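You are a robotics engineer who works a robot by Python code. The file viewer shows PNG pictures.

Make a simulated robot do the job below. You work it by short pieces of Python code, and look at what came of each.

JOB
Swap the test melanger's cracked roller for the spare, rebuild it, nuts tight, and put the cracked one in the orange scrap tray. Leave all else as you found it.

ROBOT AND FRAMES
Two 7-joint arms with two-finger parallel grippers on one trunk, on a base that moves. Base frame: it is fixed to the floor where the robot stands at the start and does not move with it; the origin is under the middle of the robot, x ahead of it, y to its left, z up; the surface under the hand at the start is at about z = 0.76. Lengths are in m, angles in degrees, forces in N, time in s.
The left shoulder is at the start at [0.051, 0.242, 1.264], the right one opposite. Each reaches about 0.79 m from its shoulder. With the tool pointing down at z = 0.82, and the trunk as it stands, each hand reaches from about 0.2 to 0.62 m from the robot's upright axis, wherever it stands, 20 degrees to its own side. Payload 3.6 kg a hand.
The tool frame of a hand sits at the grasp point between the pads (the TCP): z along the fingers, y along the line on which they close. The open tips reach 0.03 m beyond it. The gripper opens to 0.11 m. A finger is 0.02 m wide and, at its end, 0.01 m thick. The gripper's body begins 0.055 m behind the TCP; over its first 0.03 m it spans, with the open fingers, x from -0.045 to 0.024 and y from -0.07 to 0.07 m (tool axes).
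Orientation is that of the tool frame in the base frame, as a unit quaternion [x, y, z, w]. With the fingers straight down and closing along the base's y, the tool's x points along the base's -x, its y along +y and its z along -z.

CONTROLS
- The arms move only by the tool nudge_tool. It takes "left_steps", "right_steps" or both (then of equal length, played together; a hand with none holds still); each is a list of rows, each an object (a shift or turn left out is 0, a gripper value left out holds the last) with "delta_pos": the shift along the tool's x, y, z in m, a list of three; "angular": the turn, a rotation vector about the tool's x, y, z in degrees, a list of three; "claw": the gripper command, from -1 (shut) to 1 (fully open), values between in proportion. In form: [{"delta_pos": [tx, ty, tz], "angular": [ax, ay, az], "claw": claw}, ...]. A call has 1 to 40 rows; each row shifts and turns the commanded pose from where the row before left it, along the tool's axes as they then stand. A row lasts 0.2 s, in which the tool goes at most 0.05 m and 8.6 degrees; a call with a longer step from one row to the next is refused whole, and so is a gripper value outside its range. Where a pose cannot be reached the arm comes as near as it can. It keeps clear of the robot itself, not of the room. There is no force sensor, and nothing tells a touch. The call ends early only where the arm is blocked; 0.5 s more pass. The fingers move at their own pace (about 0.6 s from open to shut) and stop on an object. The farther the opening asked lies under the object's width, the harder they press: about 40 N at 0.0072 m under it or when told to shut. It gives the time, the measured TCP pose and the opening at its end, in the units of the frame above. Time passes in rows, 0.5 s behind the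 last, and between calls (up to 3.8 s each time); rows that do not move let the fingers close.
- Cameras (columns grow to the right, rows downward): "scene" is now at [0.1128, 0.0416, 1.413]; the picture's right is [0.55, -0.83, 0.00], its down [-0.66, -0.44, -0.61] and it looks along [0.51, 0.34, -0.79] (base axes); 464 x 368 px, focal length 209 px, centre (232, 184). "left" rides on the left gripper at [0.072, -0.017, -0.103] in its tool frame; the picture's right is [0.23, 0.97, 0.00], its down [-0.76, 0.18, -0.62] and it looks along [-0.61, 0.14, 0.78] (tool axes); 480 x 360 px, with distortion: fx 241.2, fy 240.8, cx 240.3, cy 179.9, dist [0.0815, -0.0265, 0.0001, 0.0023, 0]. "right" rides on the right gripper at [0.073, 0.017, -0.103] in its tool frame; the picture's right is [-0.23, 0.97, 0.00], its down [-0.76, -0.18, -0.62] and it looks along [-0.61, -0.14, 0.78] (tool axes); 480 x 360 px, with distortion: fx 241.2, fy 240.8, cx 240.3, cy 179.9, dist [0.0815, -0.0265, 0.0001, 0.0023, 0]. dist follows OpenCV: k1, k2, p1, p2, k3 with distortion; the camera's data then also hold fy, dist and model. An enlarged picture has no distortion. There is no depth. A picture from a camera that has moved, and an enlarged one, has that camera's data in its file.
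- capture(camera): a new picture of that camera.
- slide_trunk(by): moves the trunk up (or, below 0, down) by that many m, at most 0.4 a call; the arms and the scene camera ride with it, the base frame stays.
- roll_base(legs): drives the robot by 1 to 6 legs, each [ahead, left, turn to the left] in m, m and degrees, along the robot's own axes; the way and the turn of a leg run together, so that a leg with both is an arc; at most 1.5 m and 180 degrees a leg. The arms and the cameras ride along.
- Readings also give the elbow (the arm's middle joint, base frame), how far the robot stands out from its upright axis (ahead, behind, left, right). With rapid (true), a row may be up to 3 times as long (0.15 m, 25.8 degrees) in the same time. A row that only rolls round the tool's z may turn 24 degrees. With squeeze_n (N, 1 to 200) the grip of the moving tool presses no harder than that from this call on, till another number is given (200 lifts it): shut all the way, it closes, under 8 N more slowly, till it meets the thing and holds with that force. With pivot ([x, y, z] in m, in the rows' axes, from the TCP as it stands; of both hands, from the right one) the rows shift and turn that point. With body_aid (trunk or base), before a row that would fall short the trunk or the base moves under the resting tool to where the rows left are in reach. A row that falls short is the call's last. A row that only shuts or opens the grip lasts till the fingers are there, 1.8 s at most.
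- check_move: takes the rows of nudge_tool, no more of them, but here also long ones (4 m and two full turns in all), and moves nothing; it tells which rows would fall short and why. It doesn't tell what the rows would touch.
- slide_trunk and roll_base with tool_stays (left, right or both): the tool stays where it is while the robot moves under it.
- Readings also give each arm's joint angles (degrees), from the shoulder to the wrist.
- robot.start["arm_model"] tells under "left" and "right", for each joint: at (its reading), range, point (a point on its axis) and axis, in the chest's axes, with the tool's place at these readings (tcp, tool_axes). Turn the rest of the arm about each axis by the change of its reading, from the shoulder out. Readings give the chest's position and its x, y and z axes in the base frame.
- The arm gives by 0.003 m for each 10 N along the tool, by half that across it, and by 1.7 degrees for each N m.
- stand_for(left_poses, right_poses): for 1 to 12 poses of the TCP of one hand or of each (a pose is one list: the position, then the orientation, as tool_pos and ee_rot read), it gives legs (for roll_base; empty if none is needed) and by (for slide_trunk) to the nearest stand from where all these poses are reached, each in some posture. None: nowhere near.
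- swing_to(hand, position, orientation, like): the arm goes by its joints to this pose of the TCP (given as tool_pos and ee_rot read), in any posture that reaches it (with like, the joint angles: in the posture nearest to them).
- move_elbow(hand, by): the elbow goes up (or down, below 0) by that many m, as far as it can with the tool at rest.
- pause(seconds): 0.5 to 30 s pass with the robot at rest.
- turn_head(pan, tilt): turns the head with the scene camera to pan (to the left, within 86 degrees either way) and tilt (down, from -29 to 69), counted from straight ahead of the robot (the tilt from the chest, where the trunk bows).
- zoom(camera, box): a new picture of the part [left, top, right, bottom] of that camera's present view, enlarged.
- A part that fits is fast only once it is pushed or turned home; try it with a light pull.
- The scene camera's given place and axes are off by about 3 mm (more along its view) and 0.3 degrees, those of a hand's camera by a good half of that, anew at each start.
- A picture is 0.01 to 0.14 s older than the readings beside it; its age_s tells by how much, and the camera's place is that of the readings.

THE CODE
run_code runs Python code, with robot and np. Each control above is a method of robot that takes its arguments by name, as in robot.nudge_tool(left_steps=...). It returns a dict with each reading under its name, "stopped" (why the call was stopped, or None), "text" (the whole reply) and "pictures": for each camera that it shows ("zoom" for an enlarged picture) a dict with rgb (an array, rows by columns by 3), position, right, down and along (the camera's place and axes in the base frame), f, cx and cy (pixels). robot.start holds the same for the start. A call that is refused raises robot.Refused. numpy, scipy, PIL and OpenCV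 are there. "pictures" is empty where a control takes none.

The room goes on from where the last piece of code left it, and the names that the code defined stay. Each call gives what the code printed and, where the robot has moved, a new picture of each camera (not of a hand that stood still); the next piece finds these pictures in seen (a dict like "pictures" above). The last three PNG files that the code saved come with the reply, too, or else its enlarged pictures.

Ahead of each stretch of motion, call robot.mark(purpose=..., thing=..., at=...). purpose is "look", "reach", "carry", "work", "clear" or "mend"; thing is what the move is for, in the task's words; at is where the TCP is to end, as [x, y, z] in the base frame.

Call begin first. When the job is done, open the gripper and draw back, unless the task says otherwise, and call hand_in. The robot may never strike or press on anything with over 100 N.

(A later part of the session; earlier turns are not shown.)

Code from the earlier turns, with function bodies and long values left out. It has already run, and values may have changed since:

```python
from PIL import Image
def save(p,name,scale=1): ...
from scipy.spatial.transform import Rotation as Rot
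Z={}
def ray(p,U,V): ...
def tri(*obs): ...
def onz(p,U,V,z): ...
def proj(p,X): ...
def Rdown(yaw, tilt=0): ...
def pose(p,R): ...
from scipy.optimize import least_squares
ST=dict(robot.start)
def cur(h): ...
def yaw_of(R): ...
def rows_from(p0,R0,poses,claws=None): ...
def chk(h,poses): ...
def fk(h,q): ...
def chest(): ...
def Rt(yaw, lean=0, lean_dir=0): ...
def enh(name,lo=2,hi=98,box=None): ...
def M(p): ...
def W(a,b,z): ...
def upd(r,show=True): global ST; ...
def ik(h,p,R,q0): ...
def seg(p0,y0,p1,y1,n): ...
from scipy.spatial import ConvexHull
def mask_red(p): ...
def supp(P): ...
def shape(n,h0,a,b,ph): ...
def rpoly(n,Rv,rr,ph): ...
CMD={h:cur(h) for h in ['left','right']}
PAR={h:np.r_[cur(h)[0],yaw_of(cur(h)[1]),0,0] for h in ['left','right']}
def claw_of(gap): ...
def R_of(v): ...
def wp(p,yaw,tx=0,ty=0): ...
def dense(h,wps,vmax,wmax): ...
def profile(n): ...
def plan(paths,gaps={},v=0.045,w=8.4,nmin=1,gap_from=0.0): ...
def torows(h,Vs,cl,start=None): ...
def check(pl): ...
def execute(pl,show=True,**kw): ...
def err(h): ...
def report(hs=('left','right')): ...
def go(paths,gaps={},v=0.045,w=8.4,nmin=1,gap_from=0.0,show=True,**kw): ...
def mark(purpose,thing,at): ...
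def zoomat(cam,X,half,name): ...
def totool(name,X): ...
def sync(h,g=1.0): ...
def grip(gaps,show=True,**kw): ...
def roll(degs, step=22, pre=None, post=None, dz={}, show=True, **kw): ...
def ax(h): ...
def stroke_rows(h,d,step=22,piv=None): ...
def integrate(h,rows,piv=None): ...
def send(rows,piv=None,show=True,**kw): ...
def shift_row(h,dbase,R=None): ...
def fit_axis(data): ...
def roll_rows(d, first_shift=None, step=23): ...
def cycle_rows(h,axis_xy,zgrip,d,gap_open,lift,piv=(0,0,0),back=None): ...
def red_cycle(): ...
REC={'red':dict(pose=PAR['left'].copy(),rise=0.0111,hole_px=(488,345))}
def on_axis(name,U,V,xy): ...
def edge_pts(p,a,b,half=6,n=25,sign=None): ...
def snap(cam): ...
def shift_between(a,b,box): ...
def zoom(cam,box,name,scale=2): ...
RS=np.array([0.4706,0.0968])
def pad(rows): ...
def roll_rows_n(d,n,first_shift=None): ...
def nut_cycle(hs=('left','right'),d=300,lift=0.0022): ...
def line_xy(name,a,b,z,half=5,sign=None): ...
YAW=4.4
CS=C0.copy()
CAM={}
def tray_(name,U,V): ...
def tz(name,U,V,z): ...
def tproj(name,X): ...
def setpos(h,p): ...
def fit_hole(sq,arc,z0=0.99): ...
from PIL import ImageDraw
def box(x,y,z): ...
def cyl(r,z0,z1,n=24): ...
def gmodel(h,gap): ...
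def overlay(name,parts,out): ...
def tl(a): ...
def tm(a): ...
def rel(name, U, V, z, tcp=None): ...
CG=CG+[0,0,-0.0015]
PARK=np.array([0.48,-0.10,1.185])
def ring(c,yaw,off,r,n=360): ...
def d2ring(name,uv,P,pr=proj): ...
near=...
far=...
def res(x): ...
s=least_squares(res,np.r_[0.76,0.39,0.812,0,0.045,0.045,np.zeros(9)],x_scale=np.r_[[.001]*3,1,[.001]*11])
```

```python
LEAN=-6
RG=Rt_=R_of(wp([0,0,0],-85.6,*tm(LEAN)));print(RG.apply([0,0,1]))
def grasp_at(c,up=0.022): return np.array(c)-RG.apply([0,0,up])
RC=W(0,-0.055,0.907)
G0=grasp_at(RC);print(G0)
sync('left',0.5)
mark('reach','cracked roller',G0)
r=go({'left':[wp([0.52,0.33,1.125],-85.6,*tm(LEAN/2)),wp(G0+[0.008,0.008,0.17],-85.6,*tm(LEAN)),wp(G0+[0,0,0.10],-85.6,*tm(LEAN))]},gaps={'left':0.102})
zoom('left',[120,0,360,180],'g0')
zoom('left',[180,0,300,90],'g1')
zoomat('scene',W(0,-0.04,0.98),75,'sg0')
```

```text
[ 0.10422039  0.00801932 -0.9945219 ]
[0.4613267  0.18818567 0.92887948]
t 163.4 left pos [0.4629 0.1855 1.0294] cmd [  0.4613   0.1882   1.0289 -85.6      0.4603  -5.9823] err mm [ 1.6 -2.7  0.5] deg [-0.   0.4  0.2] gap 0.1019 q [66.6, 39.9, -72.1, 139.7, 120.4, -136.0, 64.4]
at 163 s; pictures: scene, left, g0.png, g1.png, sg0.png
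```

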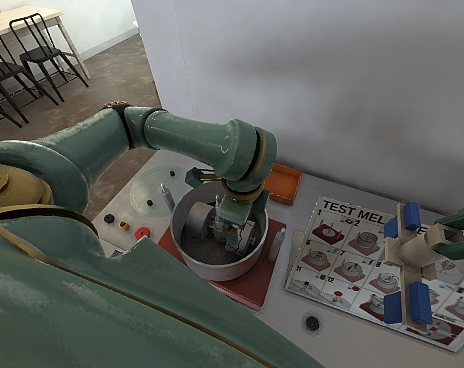

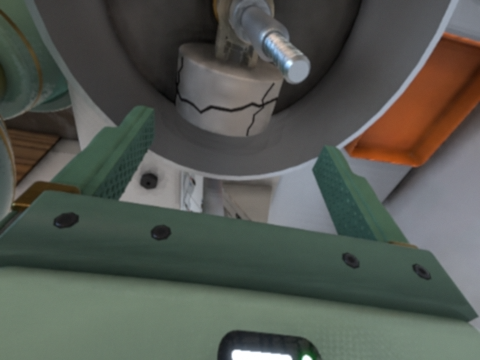

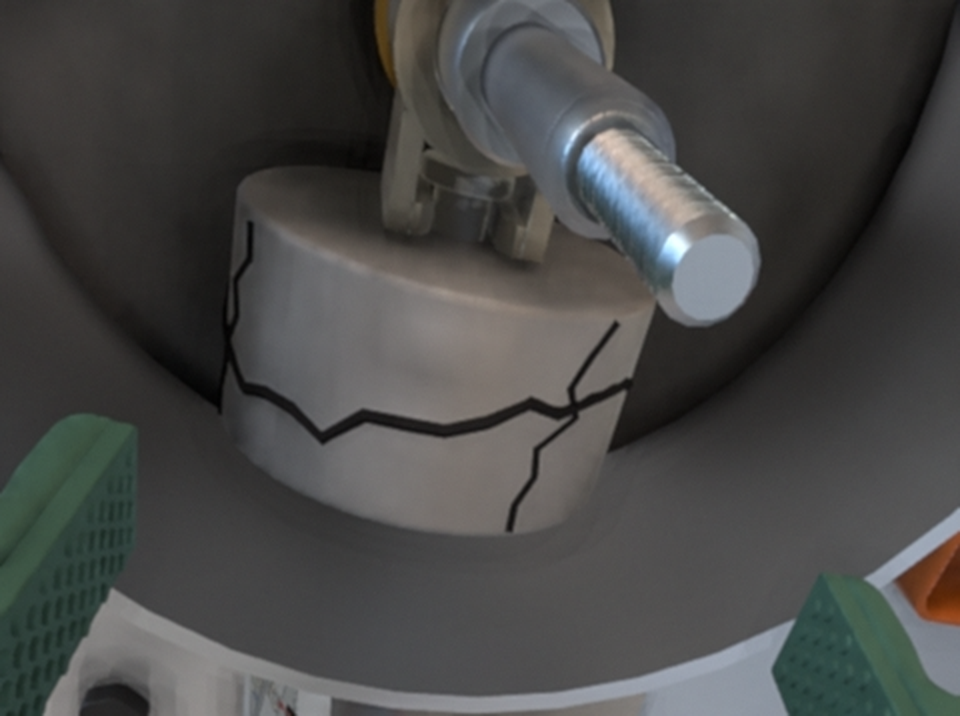

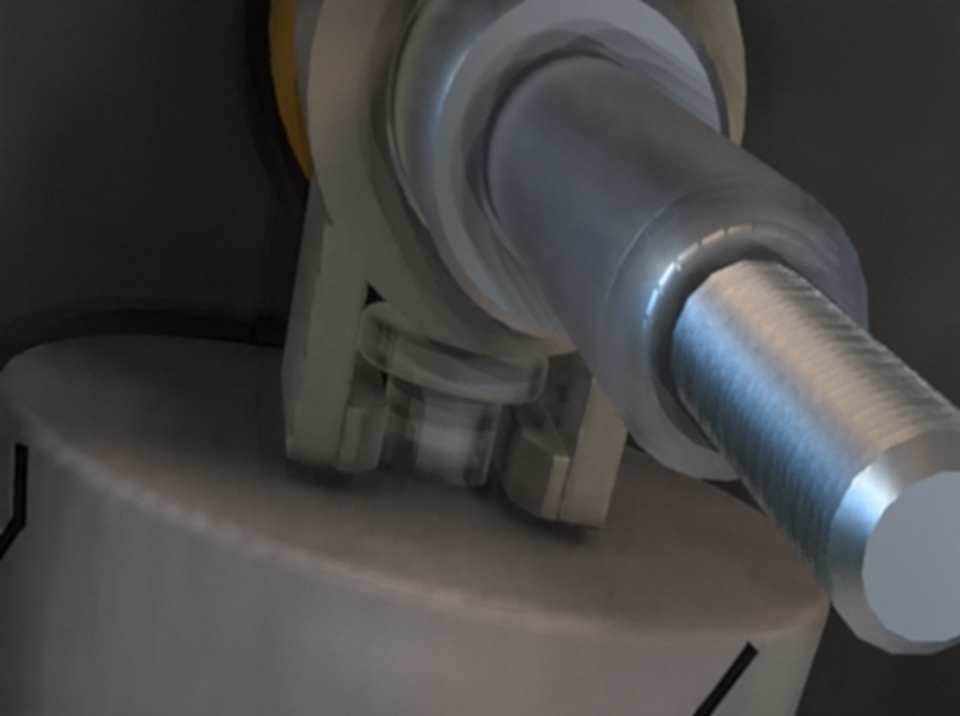

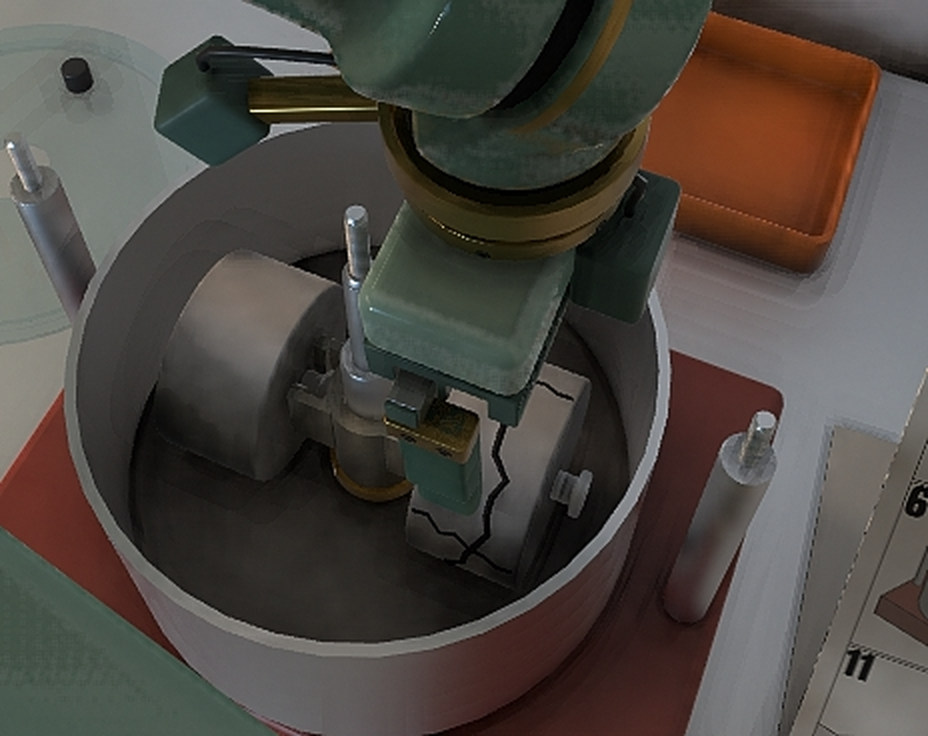

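```python
ST3=np.r_[CS,1.0565]
obs_in={'g0':[(238,190),(260,172),(300,166),(370,171),(620,248),(655,300),(290,241),(400,281),(500,306),(600,316)],'h0':[(298,575),(315,455),(350,345),(410,205),(470,110),(497,91)],'c0':[(383,465),(400,445),(700,385),(640,381),(480,470),(600,452)]}
obs_out={'g0':[(222,425),(260,468),(340,508),(430,530),(510,533),(570,515)],'h0':[(755,200),(757,230),(572,700)],'c0':[(425,635),(470,656),(540,661),(640,643),(720,605)]}
anchor={'g0':('g0',(714,276)),'h0':('sg0',(357,213)),'c0':('c0',(475,396))}
rim_in={'g0':[(112,589),(200,642),(310,677),(440,695),(580,688),(700,660),(780,625),(955,508)],'sg0':[(78,400),(110,510),(190,600),(300,640),(400,638),(500,605),(600,530),(650,440),(657,380),(200,170),(300,131)]}
def res(x):
    r=[];c=W(*x[:3]);yw=YAW+90+x[3]
    for i,k in enumerate(obs_in):
        d=x[8+3*i:11+3*i];s=Z[k]['f']*2/np.linalg.norm(c-Z[k]['position'])/1000
        r+=[d2ring(k,uv,ring(c+d,yw,x[5]/2,x[4]))/s for uv in obs_in[k]]+[d2ring(k,uv,ring(c+d,yw,-x[5]/2,x[4]))/s for uv in obs_out[k]]
        a,uv=anchor[k];r+=list((proj(a,ST3+d)-uv)/(Z[a]['f']*2/np.linalg.norm(ST3-Z[a]['position'])/1000)*2)
    t=np.linspace(0,2*np.pi,200,endpoint=False)
    for k,i in [('g0',0),('sg0',1)]:
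        P=np.c_[CS[0]+x[6]*np.cos(t),CS[1]+x[6]*np.sin(t),np.full(200,x[7])]+x[8+3*i:11+3*i];s=Z[k]['f']*2/np.linalg.norm(c-Z[k]['position'])/1000
        r+=[d2ring(k,uv,P)/s for uv in rim_in[k]]
    return np.r_[r,x[8:]*1000*0.2]
s=least_squares(res,np.r_[0,-0.057,0.907,0,0.0445,0.045,0.11,0.962,np.zeros(9)],x_scale=np.r_[[.001]*3,1,[.001]*13]);print(s.x.round(4),np.abs(s.fun).mean());FIT=s.x.copy()
dg=FIT[8:11]
for nm,uv,z in [('wall L tip',(287,460),0.921),('wall R tip',(604,527),0.921),('wall L inner',(372,285),0.921),('slot L',(380,465),0.915),('slot R',(505,490),0.915),('head L',(360,335),0.907),('head R',(545,385),0.907),('neck L',(388,450),0.907),('neck R',(492,470),0.907)]:
    print(nm,M(onz('g1',*uv,z+dg[2])-dg))
```

```text
[-0.0005 -0.0572  0.9084 -0.2296  0.0439  0.0461  0.1123  0.9648 -0.002   0.0001  0.0028  0.0016  0.0007  0.     -0.0011  0.0001  0.0027] 0.4568666616224704
wall L tip [-0.0156 -0.0333  0.921 ]
wall R tip [ 0.0166 -0.0328  0.921 ]
wall L inner [-0.0104 -0.0169  0.921 ]
slot L [-0.0061 -0.0333  0.915 ]
slot R [ 0.0069 -0.0329  0.915 ]
head L [-0.0096 -0.0236  0.907 ]
head R [ 0.0099 -0.024   0.907 ]
neck L [-0.0047 -0.0335  0.907 ]
neck R [ 0.0064 -0.033   0.907 ]
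at 163 s; pictures: none, as the robot has not moved
```

```python
def tcp_from_cam(name,d): 
    p=Z[name];return np.array(p['position'])-d-p['tool'][1].apply(CAM[p['cam']][0])
T=tcp_from_cam('g0',dg);print('tcp est',T,'cmd',PAR['left'][:3])
G0=grasp_at(W(-0.0005,-0.055,0.9084),0.021)
def samples(P,n=4000):
    H=P[ConvexHull(P).simplices];w=np.random.dirichlet([.3,.3,.3],n);return np.r_[P,np.einsum('ij,ijk->ik',w,H[np.random.randint(len(H),size=n)])]
def clear(p,R,gap,h='left'):
    G=gmodel(h,gap);G['box']=box([-0.047,-0.025],[-0.022,0.022],[-0.122,-0.066]);G['rail']=box([-0.024,0.024],[-0.063,0.063],[-0.072,-0.055])
    for s in(-1,1): G['car%d'%s]=box([-0.013,0.013],[s*gap/2,s*(gap/2+0.022)],[-0.066,-0.043])
    out={}
    for k,P in G.items():
        Q=R.apply(samples(P))+p;rr=np.linalg.norm(Q[:,:2]-CS,axis=1);z=Q[:,2]
        def cd(rr,z,r0,r1,zt): 
            a=np.maximum(np.maximum(r0-rr,rr-r1),0);b=np.maximum(z-zt,0);return np.hypot(a,b).min()
        rp=np.linalg.norm(Q[:,:2]-RS,axis=1)
        out[k]=(cd(rr,z,0.111,0.117,0.965),min(cd(rr,z,0,0.004,1.058),cd(rr,z,0,0.007,1.02)),min(cd(rp,z,0,0.004,1.023),cd(rp,z,0,0.009,0.992)))
    for i,n in enumerate(['drum','shaft','post']):
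        k=min(out,key=lambda k:out[k][i]);print(n,k,round(out[k][i]*1000,1),end='; ')
    print()
for dz in [0.06,0.04,0.02,0]: clear(G0+[0,0,dz],RG,0.102)
```

```text
tcp est [0.46324939 0.18428781 1.02897768] cmd [0.4613267  0.18818567 1.02887948]
drum fin-1 17.4; shaft house 25.3; post box 52.3; 
drum fin-1 12.1; shaft rail 24.7; post box 42.8; 
drum fin-1 10.6; shaft cam 15.0; post box 40.8; 
drum car-1 6.1; shaft mount 11.9; post box 36.1;
at 163 s; pictures: none, as the robot has not moved
```

```python
setpos('left',np.array([0.4631,0.1848,1.0291]))
r=go({'left':[wp(G0+[0,0,0.07],-85.6,*tm(LEAN)),wp(G0,-85.6,*tm(LEAN))]},v=0.018)
zoom('left',[90,0,390,225],'g2')
zoomat('scene',W(0,-0.04,0.98),60,'sg2')
print('pred centre of inner face',tproj('g2',RG.inv().apply(W(-0.0005,-0.0342,0.9084)-G0)),'top',tproj('g2',RG.inv().apply(W(-0.0005,-0.0342,0.9524)-G0)))
```

```text
t 165.4 left pos [0.46   0.1883 0.9273] cmd [  0.4609   0.1882   0.9293 -85.6      0.4603  -5.9823] err mm [-0.9  0.1 -2. ] deg [-0.1  0.5  0.3] gap 0.1019 q [43.1, 39.9, -69.1, 132.9, 92.1, -129.7, 47.0]
pred centre of inner face [508.1 368.7] top [552.8 526.5]
at 165 s; pictures: scene, left, g2.png, sg2.png
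```

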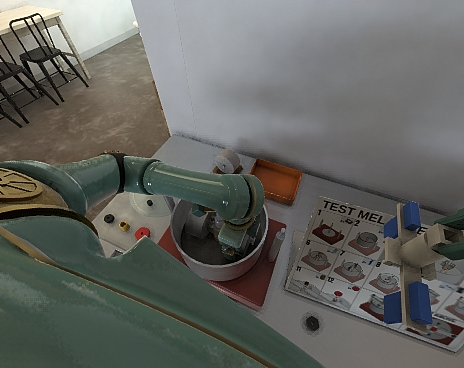

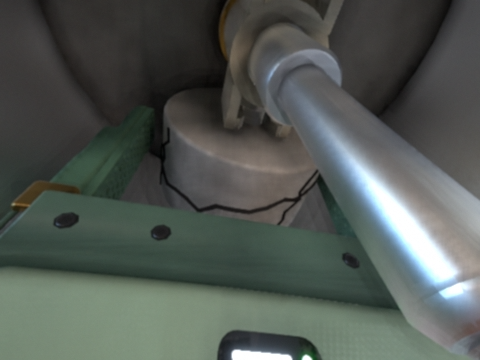

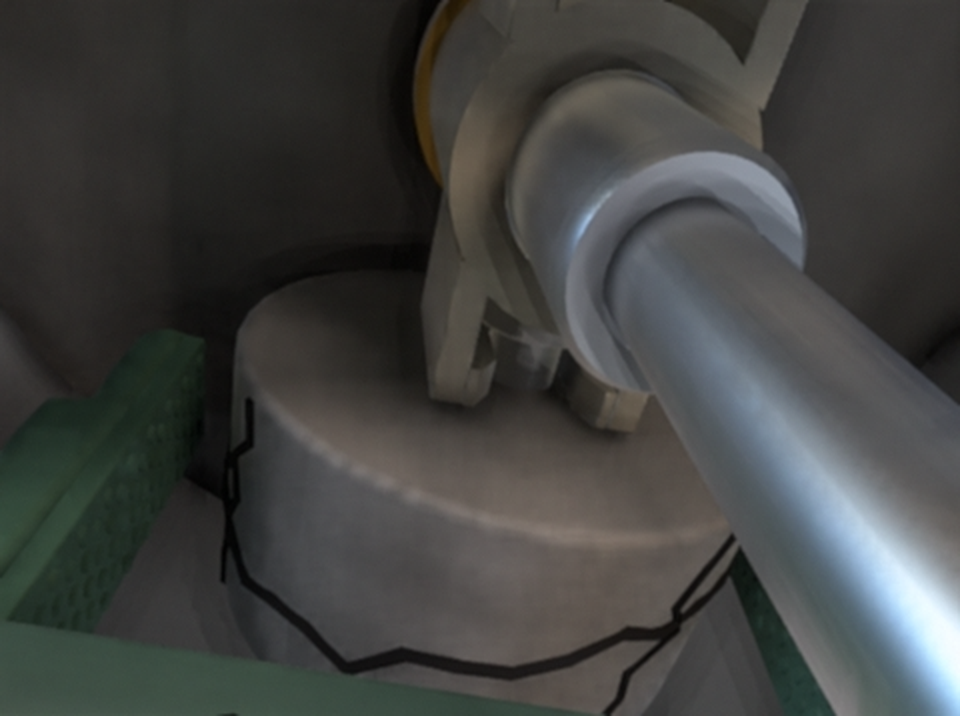

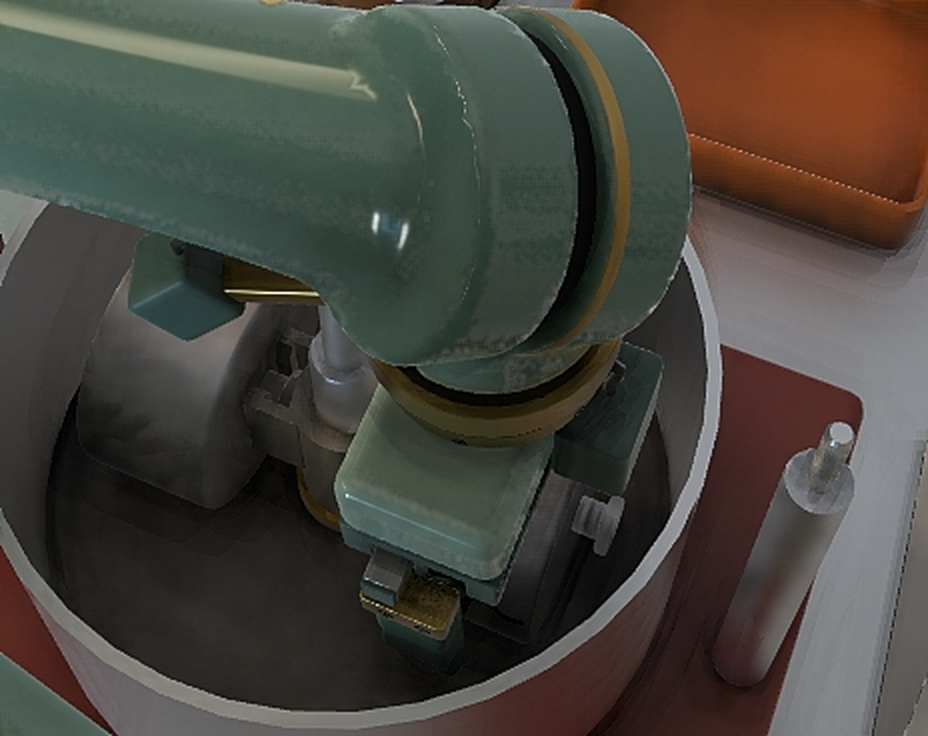

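```python
def tring(c,r,n=360,ang=(0,0)):
    t=np.linspace(0,2*np.pi,n,endpoint=False);P=np.c_[np.zeros(n),r*np.cos(t),r*np.sin(t)]
    return np.array(c)+Rot.from_rotvec([0,ang[0],ang[1]],degrees=True).apply(P)
def tproj_raw(name,X):
    p=Z[name];c,Rc=CAM[p['cam']];s=p['scale'];x=(np.array(X)-c)@Rc;return (np.array([x[...,0]/x[...,2]*p['f']+p['cx'],x[...,1]/x[...,2]*p['f']+p['cy']]).T*s)
def fit_face(name,pts,c0,r=0.0437,free_r=False):
    f=lambda x:np.array([d2ring(name,uv,tring(x[:3],r),tproj_raw) for uv in pts])
    s=least_squares(f,c0,x_scale=0.001);print(name,'face centre in tool',s.x.round(4),np.abs(s.fun).mean().round(1));return s.x
pts=[(235,345),(250,310),(290,283),(350,271),(420,271),(275,412),(340,462),(420,500),(520,530),(620,541),(700,533)]
print('planned',RG.inv().apply(W(-0.0005,-0.0342,0.9084)-G0))
F0=fit_face('g2',pts,[0.021,0,0.021])
im=Image.open('g2.png');d=ImageDraw.Draw(im)
for c in [RG.inv().apply(W(-0.0005,-0.0342,0.9084)-G0)]:
    d.line([tuple(x) for x in tproj_raw('g2',tring(c,0.044))],fill=(255,255,0));d.line([tuple(x) for x in tproj_raw('g2',tring(c+[0.001,0,0],0.006))],fill=(255,255,0))
im.save('o.png')
```

```text
planned [ 0.0208 -0.      0.021 ]
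g2 face centre in tool [0.021  0.0012 0.0187] 0.7
at 165 s; pictures: o.png
```

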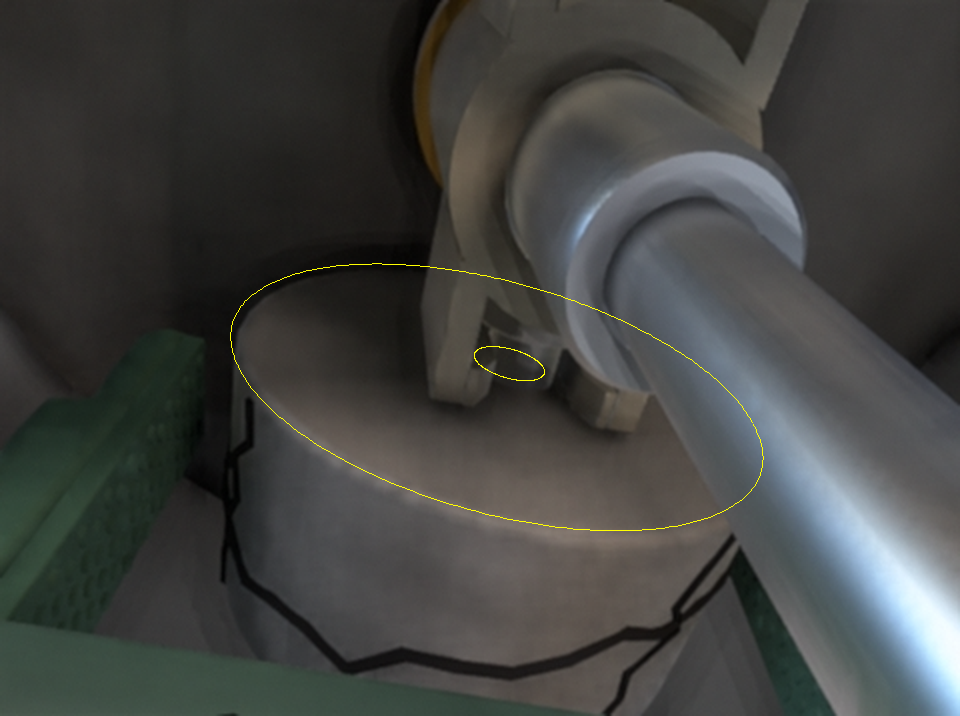

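```python
def tshift(h,d):
    v=PAR[h].copy();v[:3]+=CMD[h][1].apply(d);return v
r=go({'left':[tshift('left',[0,0.0017,0])]},gaps={'left':0.096})
grip({'left':0})
zoom('left',[90,0,390,225],'g3');zoom('left',[200,70,320,160],'g3z')
REC['roller']=dict(pose=PAR['left'].copy(),actual=cur('left')[0].copy())
```

```text
t 166.1 left pos [0.4606 0.1893 0.9283] cmd [  0.4626   0.1883   0.9295 -85.6      0.4603  -5.9823] err mm [-2.   1.  -1.2] deg [0.3 0.  0.1] gap 0.0959 q [43.5, 39.8, -69.3, 132.9, 92.1, -130.1, 47.3]
t 167.1 left pos [0.4606 0.1893 0.9285] cmd [  0.4626   0.1883   0.9295 -85.6      0.4603  -5.9823] err mm [-2.  1. -1.] deg [0.2 0.2 0.1] gap 0.0903 q [43.6, 39.8, -69.3, 132.8, 92.3, -130.0, 47.3]
at 167 s; pictures: scene, left, g3.png, g3z.png
```

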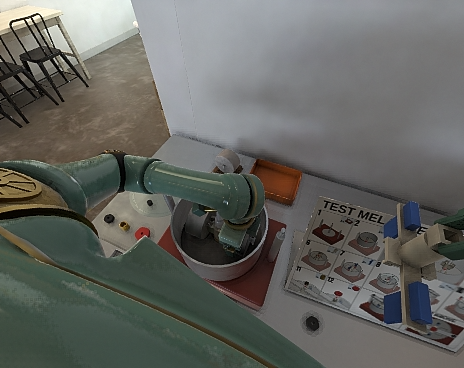

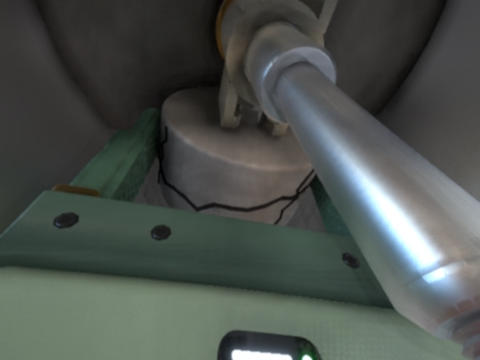

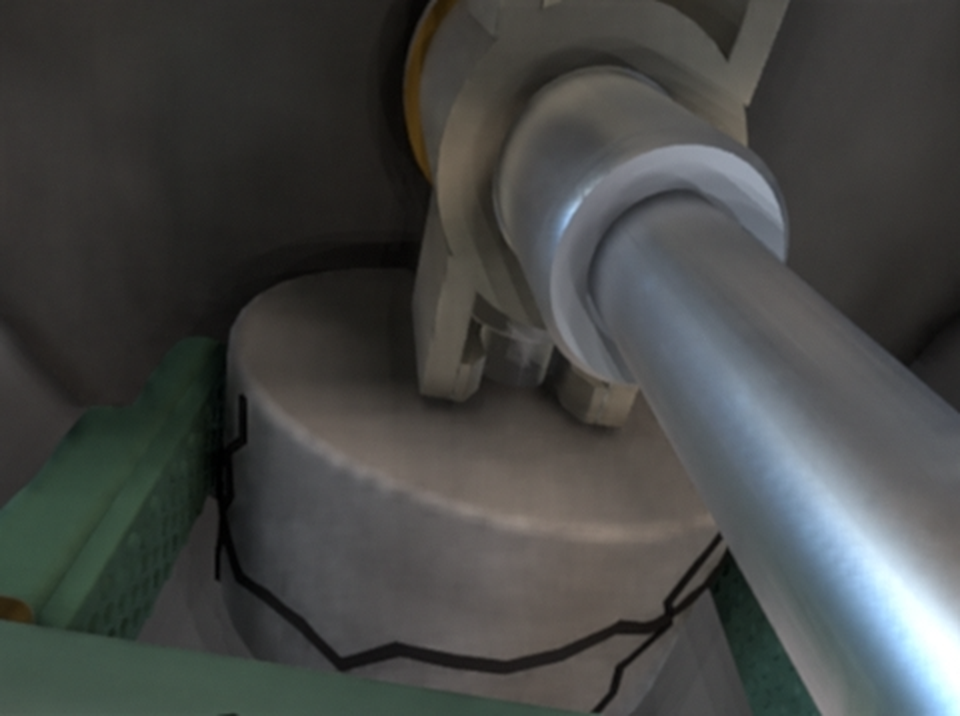

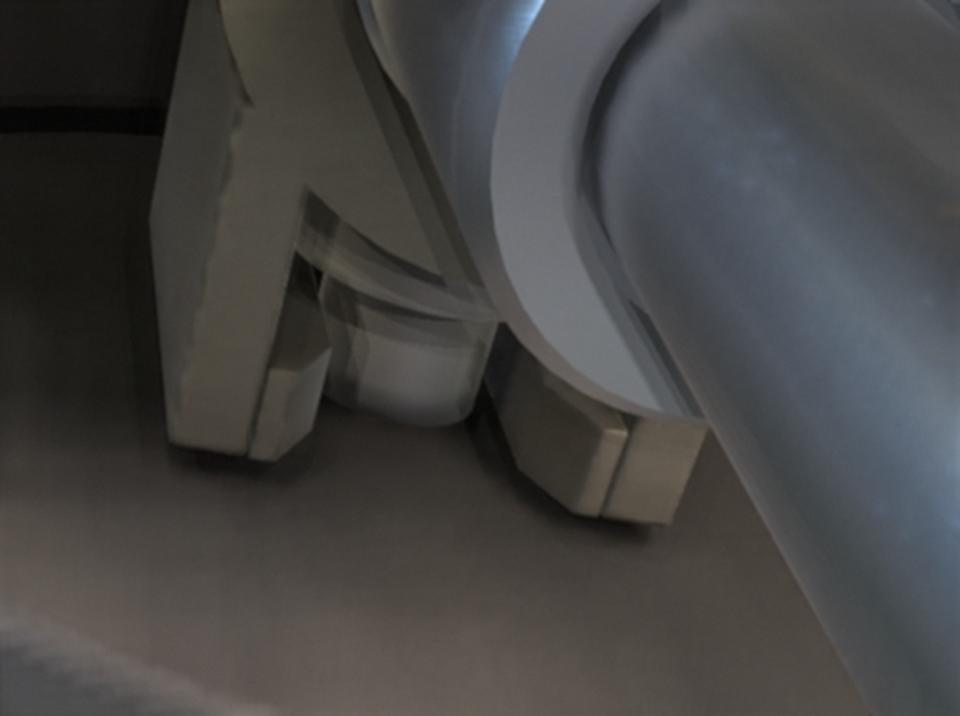

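```python
GP=PAR['left'][:3].copy()
mark('carry','cracked roller',[0.77,0.215,0.83])
r=go({'left':[wp(GP+[0,0,0.032],-85.6,*tm(LEAN))]},v=0.008)
zoom('left',[90,0,390,225],'g4');zoom('left',[190,50,310,140],'g4z');Z['gfull4']=snap('left')
zoomat('scene',W(0,-0.0,0.93),45,'sg4')
REC['roller']['above']=cur('left')[0].copy()
```

```text
t 168.5 left pos [0.462  0.1895 0.9624] cmd [  0.4626   0.1883   0.9615 -85.6      0.4603  -5.9823] err mm [-0.6  1.2  0.9] deg [0.3 0.3 0.2] gap 0.0903 q [50.0, 40.1, -70.0, 136.0, 102.0, -134.3, 54.3]
at 169 s; pictures: scene, left, g4.png, g4z.png, sg4.png
```

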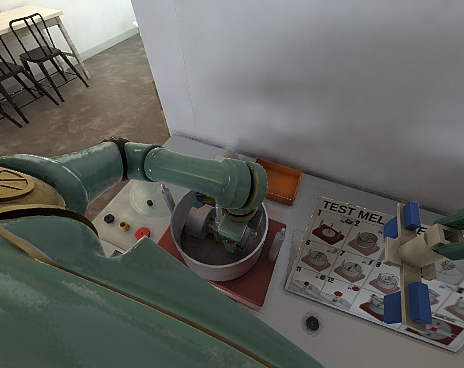

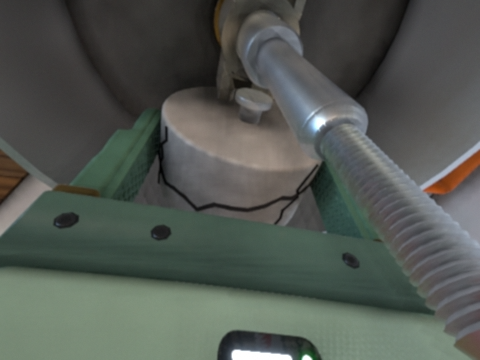

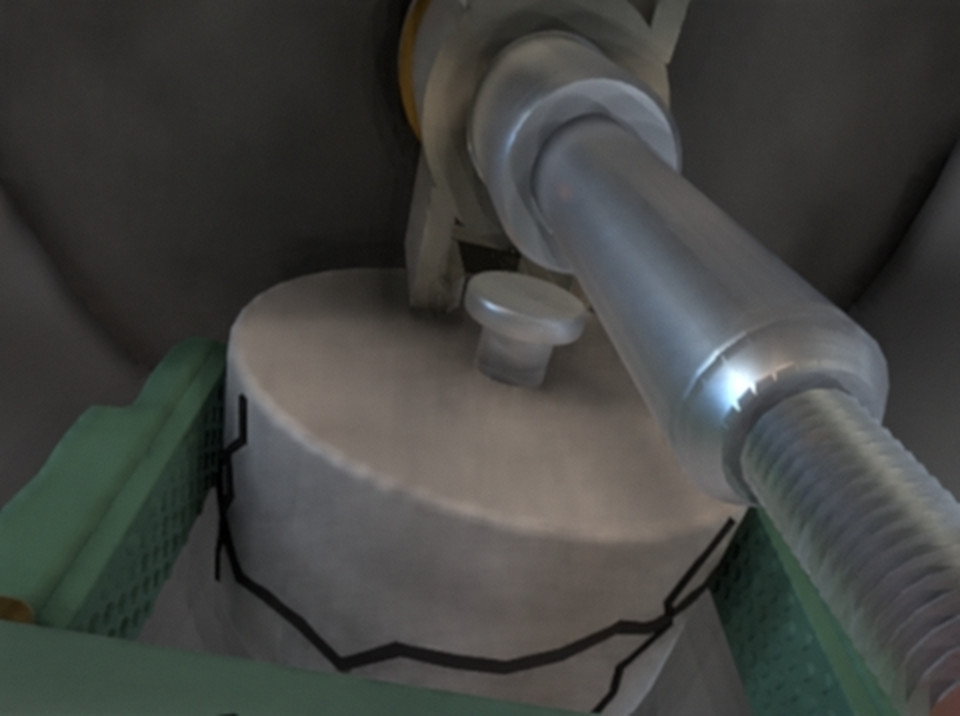

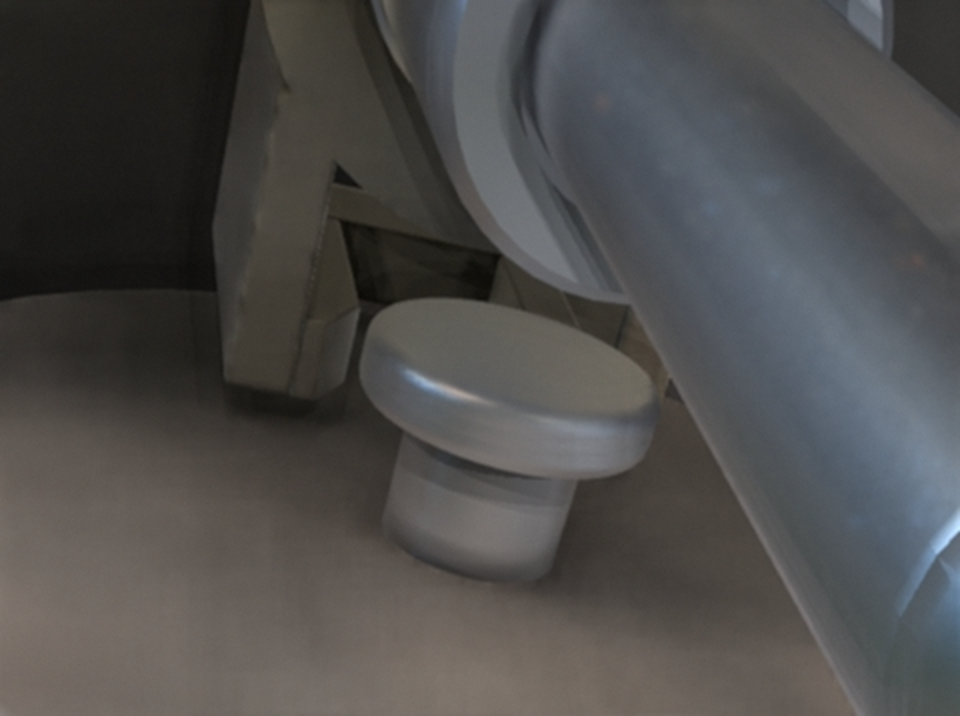

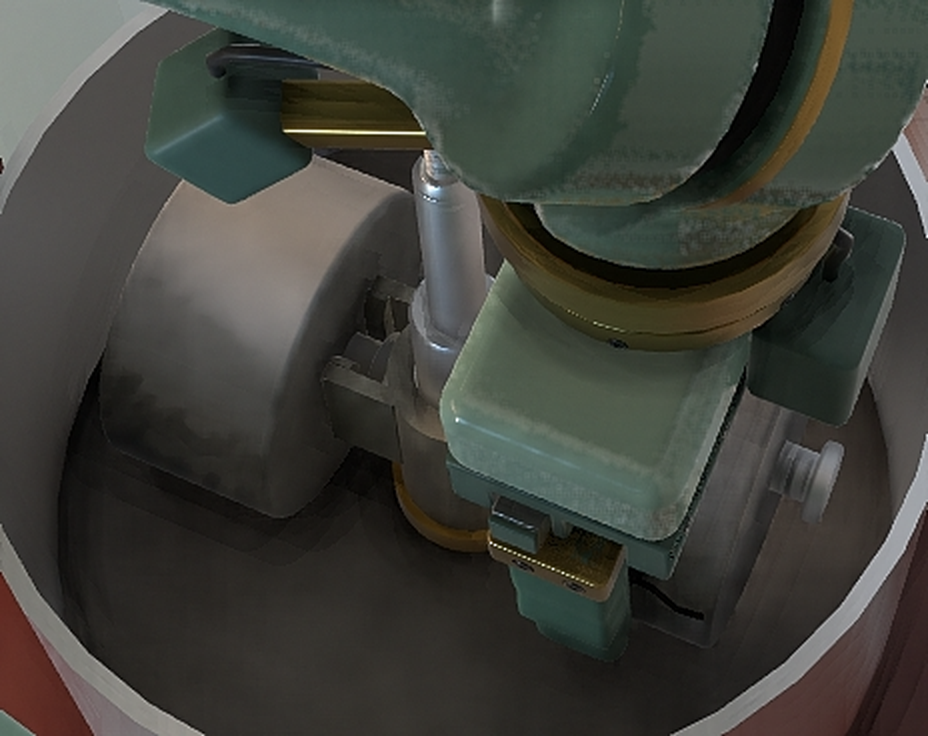

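```python
TR=[onz('sc6',645,275,0.794),onz('sc6',728,105,0.794),onz('s2',775,433,0.794),onz('s2',893,170,0.794)];print(TR)
print(tri(('s6',535,570),('c5w',915,180)),tri(('s6',682,281),('r3',526,450)))
def traypath(x,y,ln,yaw=4.4):
    return [wp([GP[0],GP[1],1.05],-85.6,*tm(LEAN)),wp([0.56,0.19,1.072],-72,*tm(-4)),wp([0.68,0.20,1.02],-28,*tm(-ln/2)),wp([x,y,0.92],yaw,*tm(-ln)),wp([x,y,0.826],yaw,*tm(-ln))]
for x,y,ln in [(0.78,0.21,0),(0.765,0.21,0),(0.755,0.21,0),(0.765,0.21,4),(0.775,0.21,6),(0.77,0.21,8),(0.78,0.21,10)]:
    print(x,y,ln,check(plan({'left':traypath(x,y,ln)}))[:130])
```

```text
[array([0.7023, 0.2814, 0.794 ]), array([0.8466, 0.2929, 0.794 ]), array([0.719 , 0.1004, 0.794 ]), array([0.8615, 0.112 , 0.794 ])]
(array([0.6714, 0.276 , 0.8365]), array([0.0061, 0.0061])) (array([0.8691, 0.3013, 0.77  ]), array([0.0005, 0.0005]))
0.78 0.21 0 left hand would fall short: row 17, 18 (row 17: the arm is stretched; short by 0.024 m and 0.0 degrees; the last pose is in reach 
0.765 0.21 0 left hand would fall short: row 18 (row 18: the arm is stretched; short by 0.004 m and 0.0 degrees; the last pose is in reach with
0.755 0.21 0 every row is in reach
0.765 0.21 4 every row is in reach
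0.775 0.21 6 every row is in reach
0.77 0.21 8 every row is in reach
0.78 0.21 10 every row is in reach
at 169 s; pictures: scene
```

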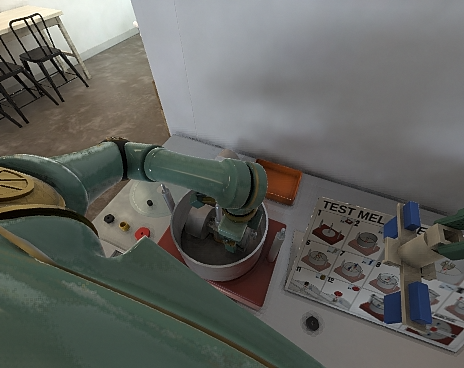

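```python
TP=np.array([0.763,0.203])
path=traypath(*TP,3)
print(check(plan({'left':path})))
path[-1]=wp([*TP,0.87],4.4,*tm(-3))
r=go({'left':path},v=0.04)
def armpts(h):
    _,_,pts=fk(h,ST[h+'_joint angles']);c,C=chest();return (c+pts@C.T).round(3)
print(armpts('left'))
```

```text
every row is in reach
t 172.4 left pos [0.7615 0.2046 0.8683] cmd [ 0.763   0.203   0.87    4.4     0.2302 -2.9912] err mm [-1.5  1.6 -1.7] deg [-0.1  0.   0.1] gap 0.0903 q [64.4, 13.2, -61.4, 43.0, 82.0, -94.5, 64.1]
[[0.211 0.242 1.265]
 [0.219 0.31  1.265]
 [0.299 0.323 1.219]
 [0.496 0.328 1.12 ]
 [0.584 0.303 1.09 ]
 [0.75  0.204 1.06 ]
 [0.753 0.204 1.005]]
at 172 s; pictures: scene, left
```

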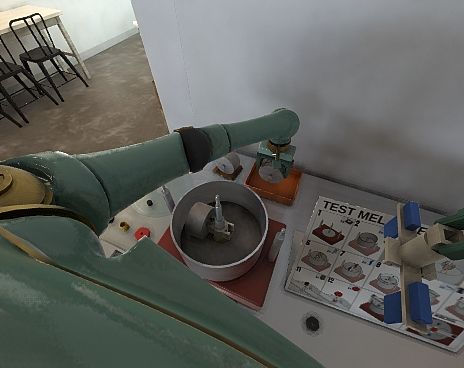

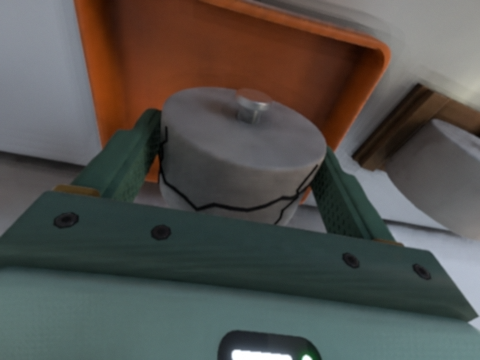

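```python
r=go({'left':[wp([*TP,0.836],4.4,*tm(-3))]},v=0.015)
r=go({'left':[wp([*TP,0.826],4.4,*tm(-3))]},v=0.005)
print(armpts('left')[3]);zoom('left',[90,0,390,225],'g5');zoomat('scene',[*TP,0.81],39,'sg5')
```

```text
t 173.5 left pos [0.762  0.2041 0.8336] cmd [ 0.763   0.203   0.836   4.4     0.2302 -2.9912] err mm [-1.   1.1 -2.4] deg [-0.   0.   0.1] gap 0.0903 q [63.9, 8.4, -61.7, 31.4, 78.4, -86.1, 55.7]
t 174.5 left pos [0.7635 0.2049 0.8321] cmd [ 0.763   0.203   0.826   4.4     0.2302 -2.9912] err mm [0.5 1.9 6.1] deg [-0.   0.2  0.1] gap 0.0903 q [64.7, 6.7, -61.4, 27.1, 78.1, -84.6, 53.0]
[0.494 0.292 1.12 ]
at 174 s; pictures: scene, left, g5.png, sg5.png
```

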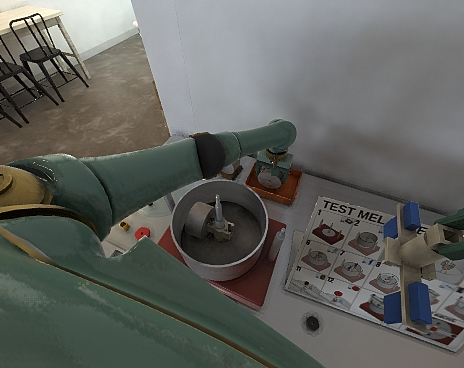

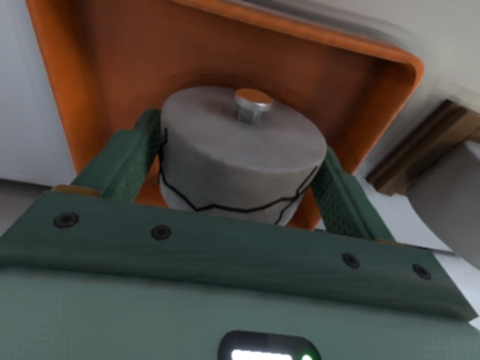

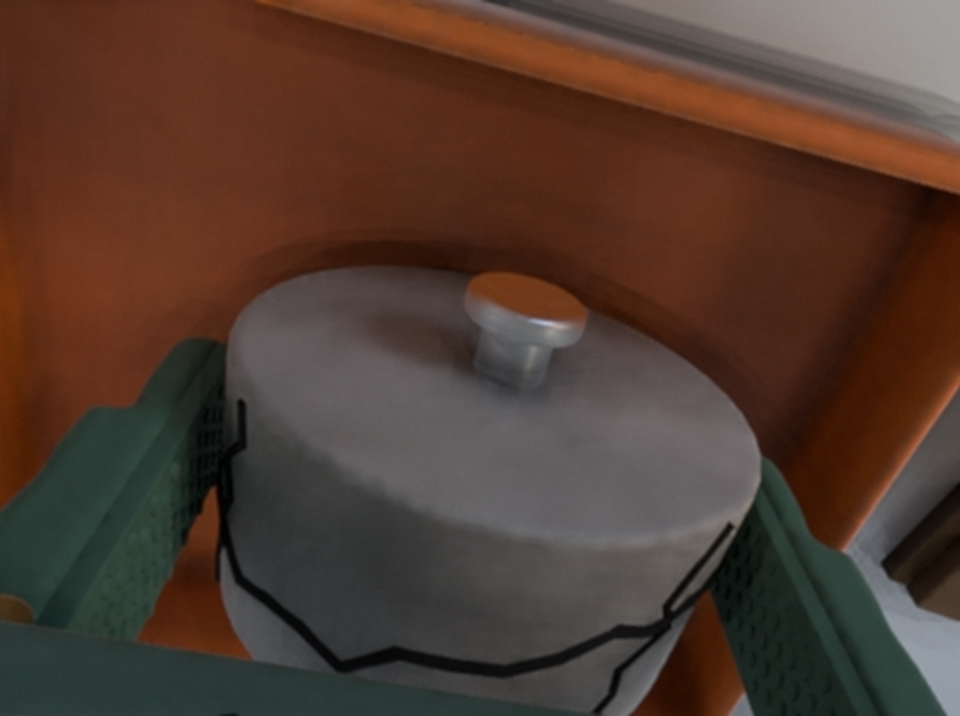

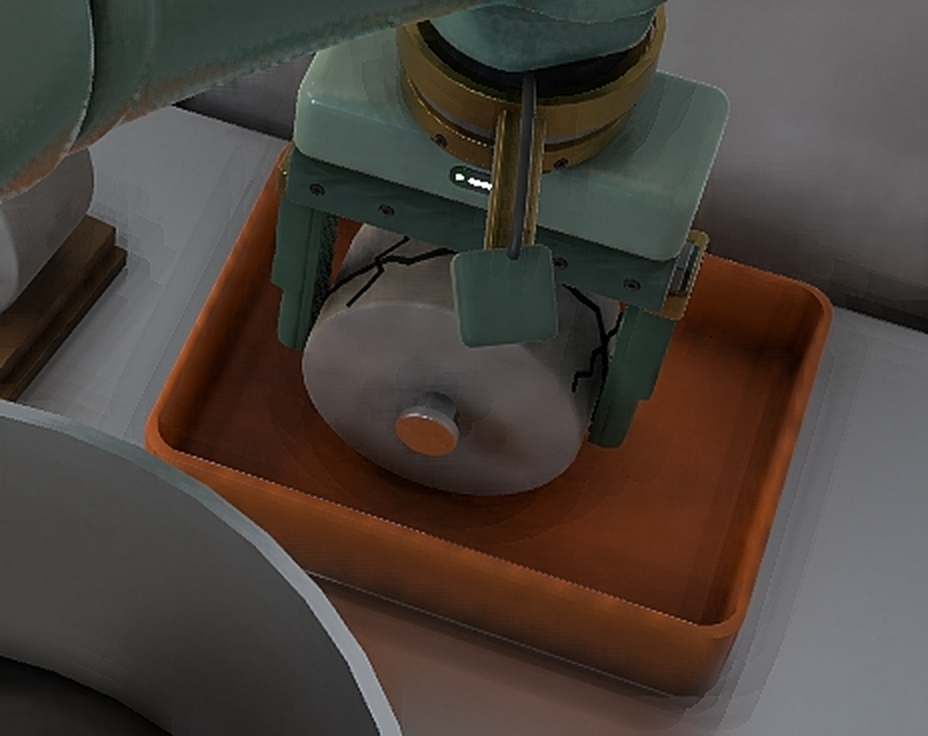

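```python
mark('clear','cracked roller',[*TP,0.92])
r=send({'left':[shift_row('left',[0,0,0.005]),{},{'claw':claw_of(0.108)}]})
PAR['left'][4:]=tm(-3);CMD['left']=(PAR['left'][:3].copy(),R_of(PAR['left']))
SG=np.array([0.7528,0.3836,0.836])
mark('reach','spare roller',SG)
r=go({'left':[wp([TP[0]-0.002,TP[1],0.90],4.4,*tm(-3)),wp([0.755,0.28,0.935],0,*tm(-1.5)),wp(SG+[0,0,0.08],-5.1)]},v=0.04)
zoom('left',[120,10,360,190],'p0');zoomat('scene',[0.76,0.29,0.81],55,'sp0');print(armpts('left')[3])
```

```text
t 175.4 left pos [0.7621 0.2055 0.8297] cmd [ 0.763   0.203   0.831   4.4     0.2302 -2.9912] err mm [-0.9  2.5 -1.3] deg [-0.   0.2  0.1] gap 0.1085 q [64.3, 6.9, -61.4, 27.9, 77.9, -84.6, 53.5]
t 177.4 left pos [0.7512 0.3867 0.9145] cmd [ 0.7528  0.3836  0.916  -5.1     0.      0.    ] err mm [-1.6  3.1 -1.5] deg [-0.1  0.2 -0.1] gap 0.1085 q [62.6, 35.2, -53.5, 53.6, 93.2, -105.5, 44.8]
[0.469 0.445 1.135]
at 177 s; pictures: scene, left, p0.png, sp0.png
```

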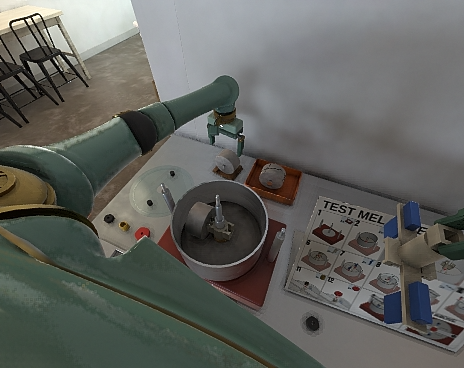

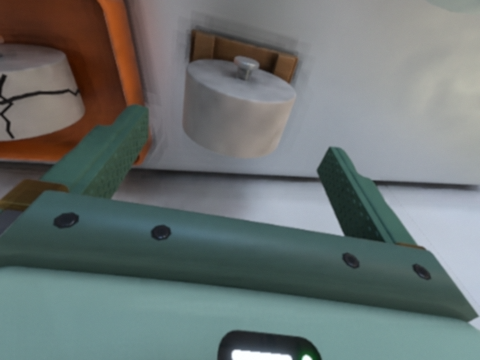

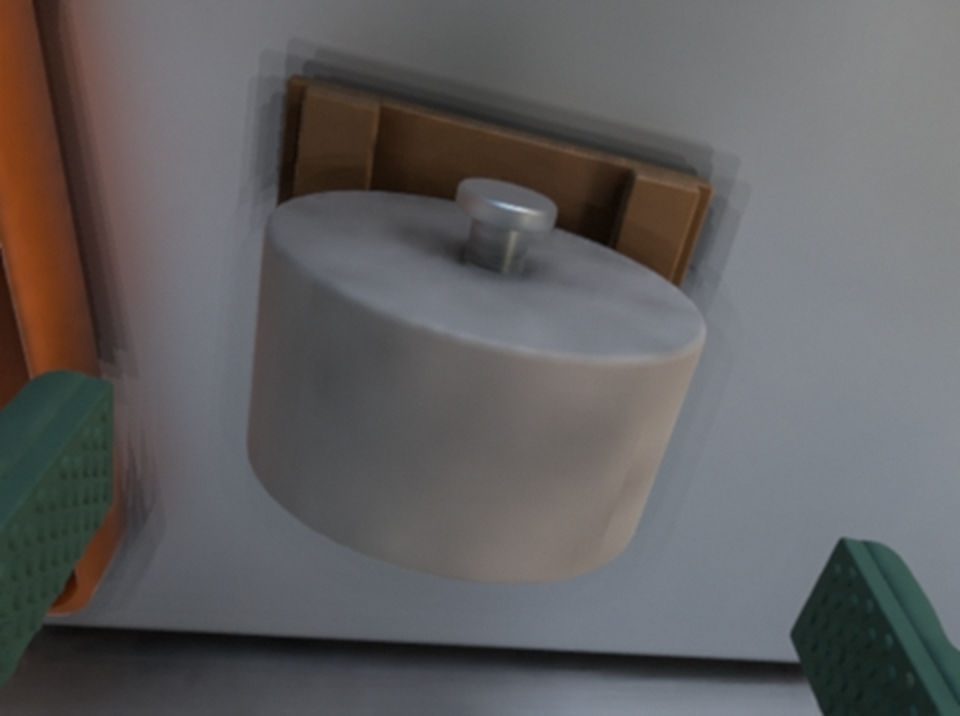

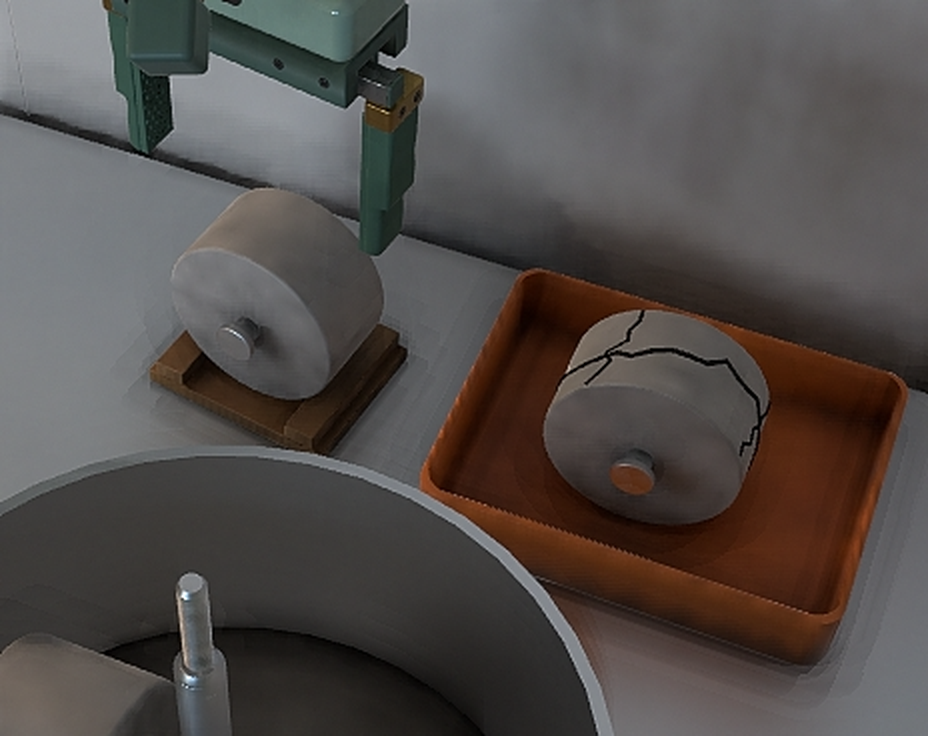

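```python
def fit_roller(name,near,far,c0,r=0.0440,w=0.046):
    def f(x):
        Rr=Rot.from_rotvec([0,x[3],x[4]],degrees=True)
        return np.r_[[d2ring(name,uv,tring(x[:3],r,ang=x[3:5]),tproj_raw) for uv in near],[d2ring(name,uv,tring(x[:3]+Rr.apply([-w,0,0]),r,ang=x[3:5]),tproj_raw) for uv in far],x[3]*2]
    s=least_squares(f,np.r_[c0,0,0],x_scale=[.001,.001,.001,1,1]);print(name,s.x.round(4),np.abs(s.fun).mean().round(1));return s.x
fit_roller('g5',[(229,340),(250,302),(300,274),(380,265),(460,271),(600,313),(690,365),(745,420),(761,475),(730,520),(620,543),(500,528),(400,495),(300,437)],[(222,595),(245,650),(660,680),(640,708)],[0.021,0,0.019])
F=fit_roller('p0',[(267,228),(285,202),(340,191),(440,197),(570,231),(660,272),(700,315),(700,345),(630,364),(530,354),(420,326),(320,283)],[(249,460),(280,503),(360,553),(450,578),(530,583),(600,569),(630,545)],[0.021,0,0.099])
for a,b in [((310,80),(700,178))]:
    Q=np.array([tz('p0',*p,0.156) for p in edge_pts('p0',a,b,3)]);print('cradle edge angle',np.degrees(np.polyfit(Q[:,1],Q[:,0],1)[0]))
```

```text
g5 [0.0205 0.0004 0.0195 0.3164 0.5366] 1.5
p0 [ 0.0179 -0.0014  0.1003  0.3194 -0.472 ] 1.2
cradle edge angle 0.5487819228005874
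at 177 s; pictures: none, as the robot has not moved
```

```python
v=tshift('left',[-0.0026,-0.0016,0.0808]);v[3]=-4.5;v1=v.copy();v1[2]+=0.045
r=go({'left':[v1,v]},v=0.022)
zoom('left',[90,0,390,225],'p1');print(armpts('left')[3])
```

```text
t 178.8 left pos [0.7535 0.3846 0.8339] cmd [ 0.7552  0.3818  0.8352 -4.5     0.      0.    ] err mm [-1.7  2.8 -1.3] deg [-0.1  0.3 -0.1] gap 0.1085 q [60.9, 25.7, -53.9, 32.9, 83.8, -89.3, 29.4]
[0.479 0.397 1.116]
at 179 s; pictures: scene, left, p1.png
```

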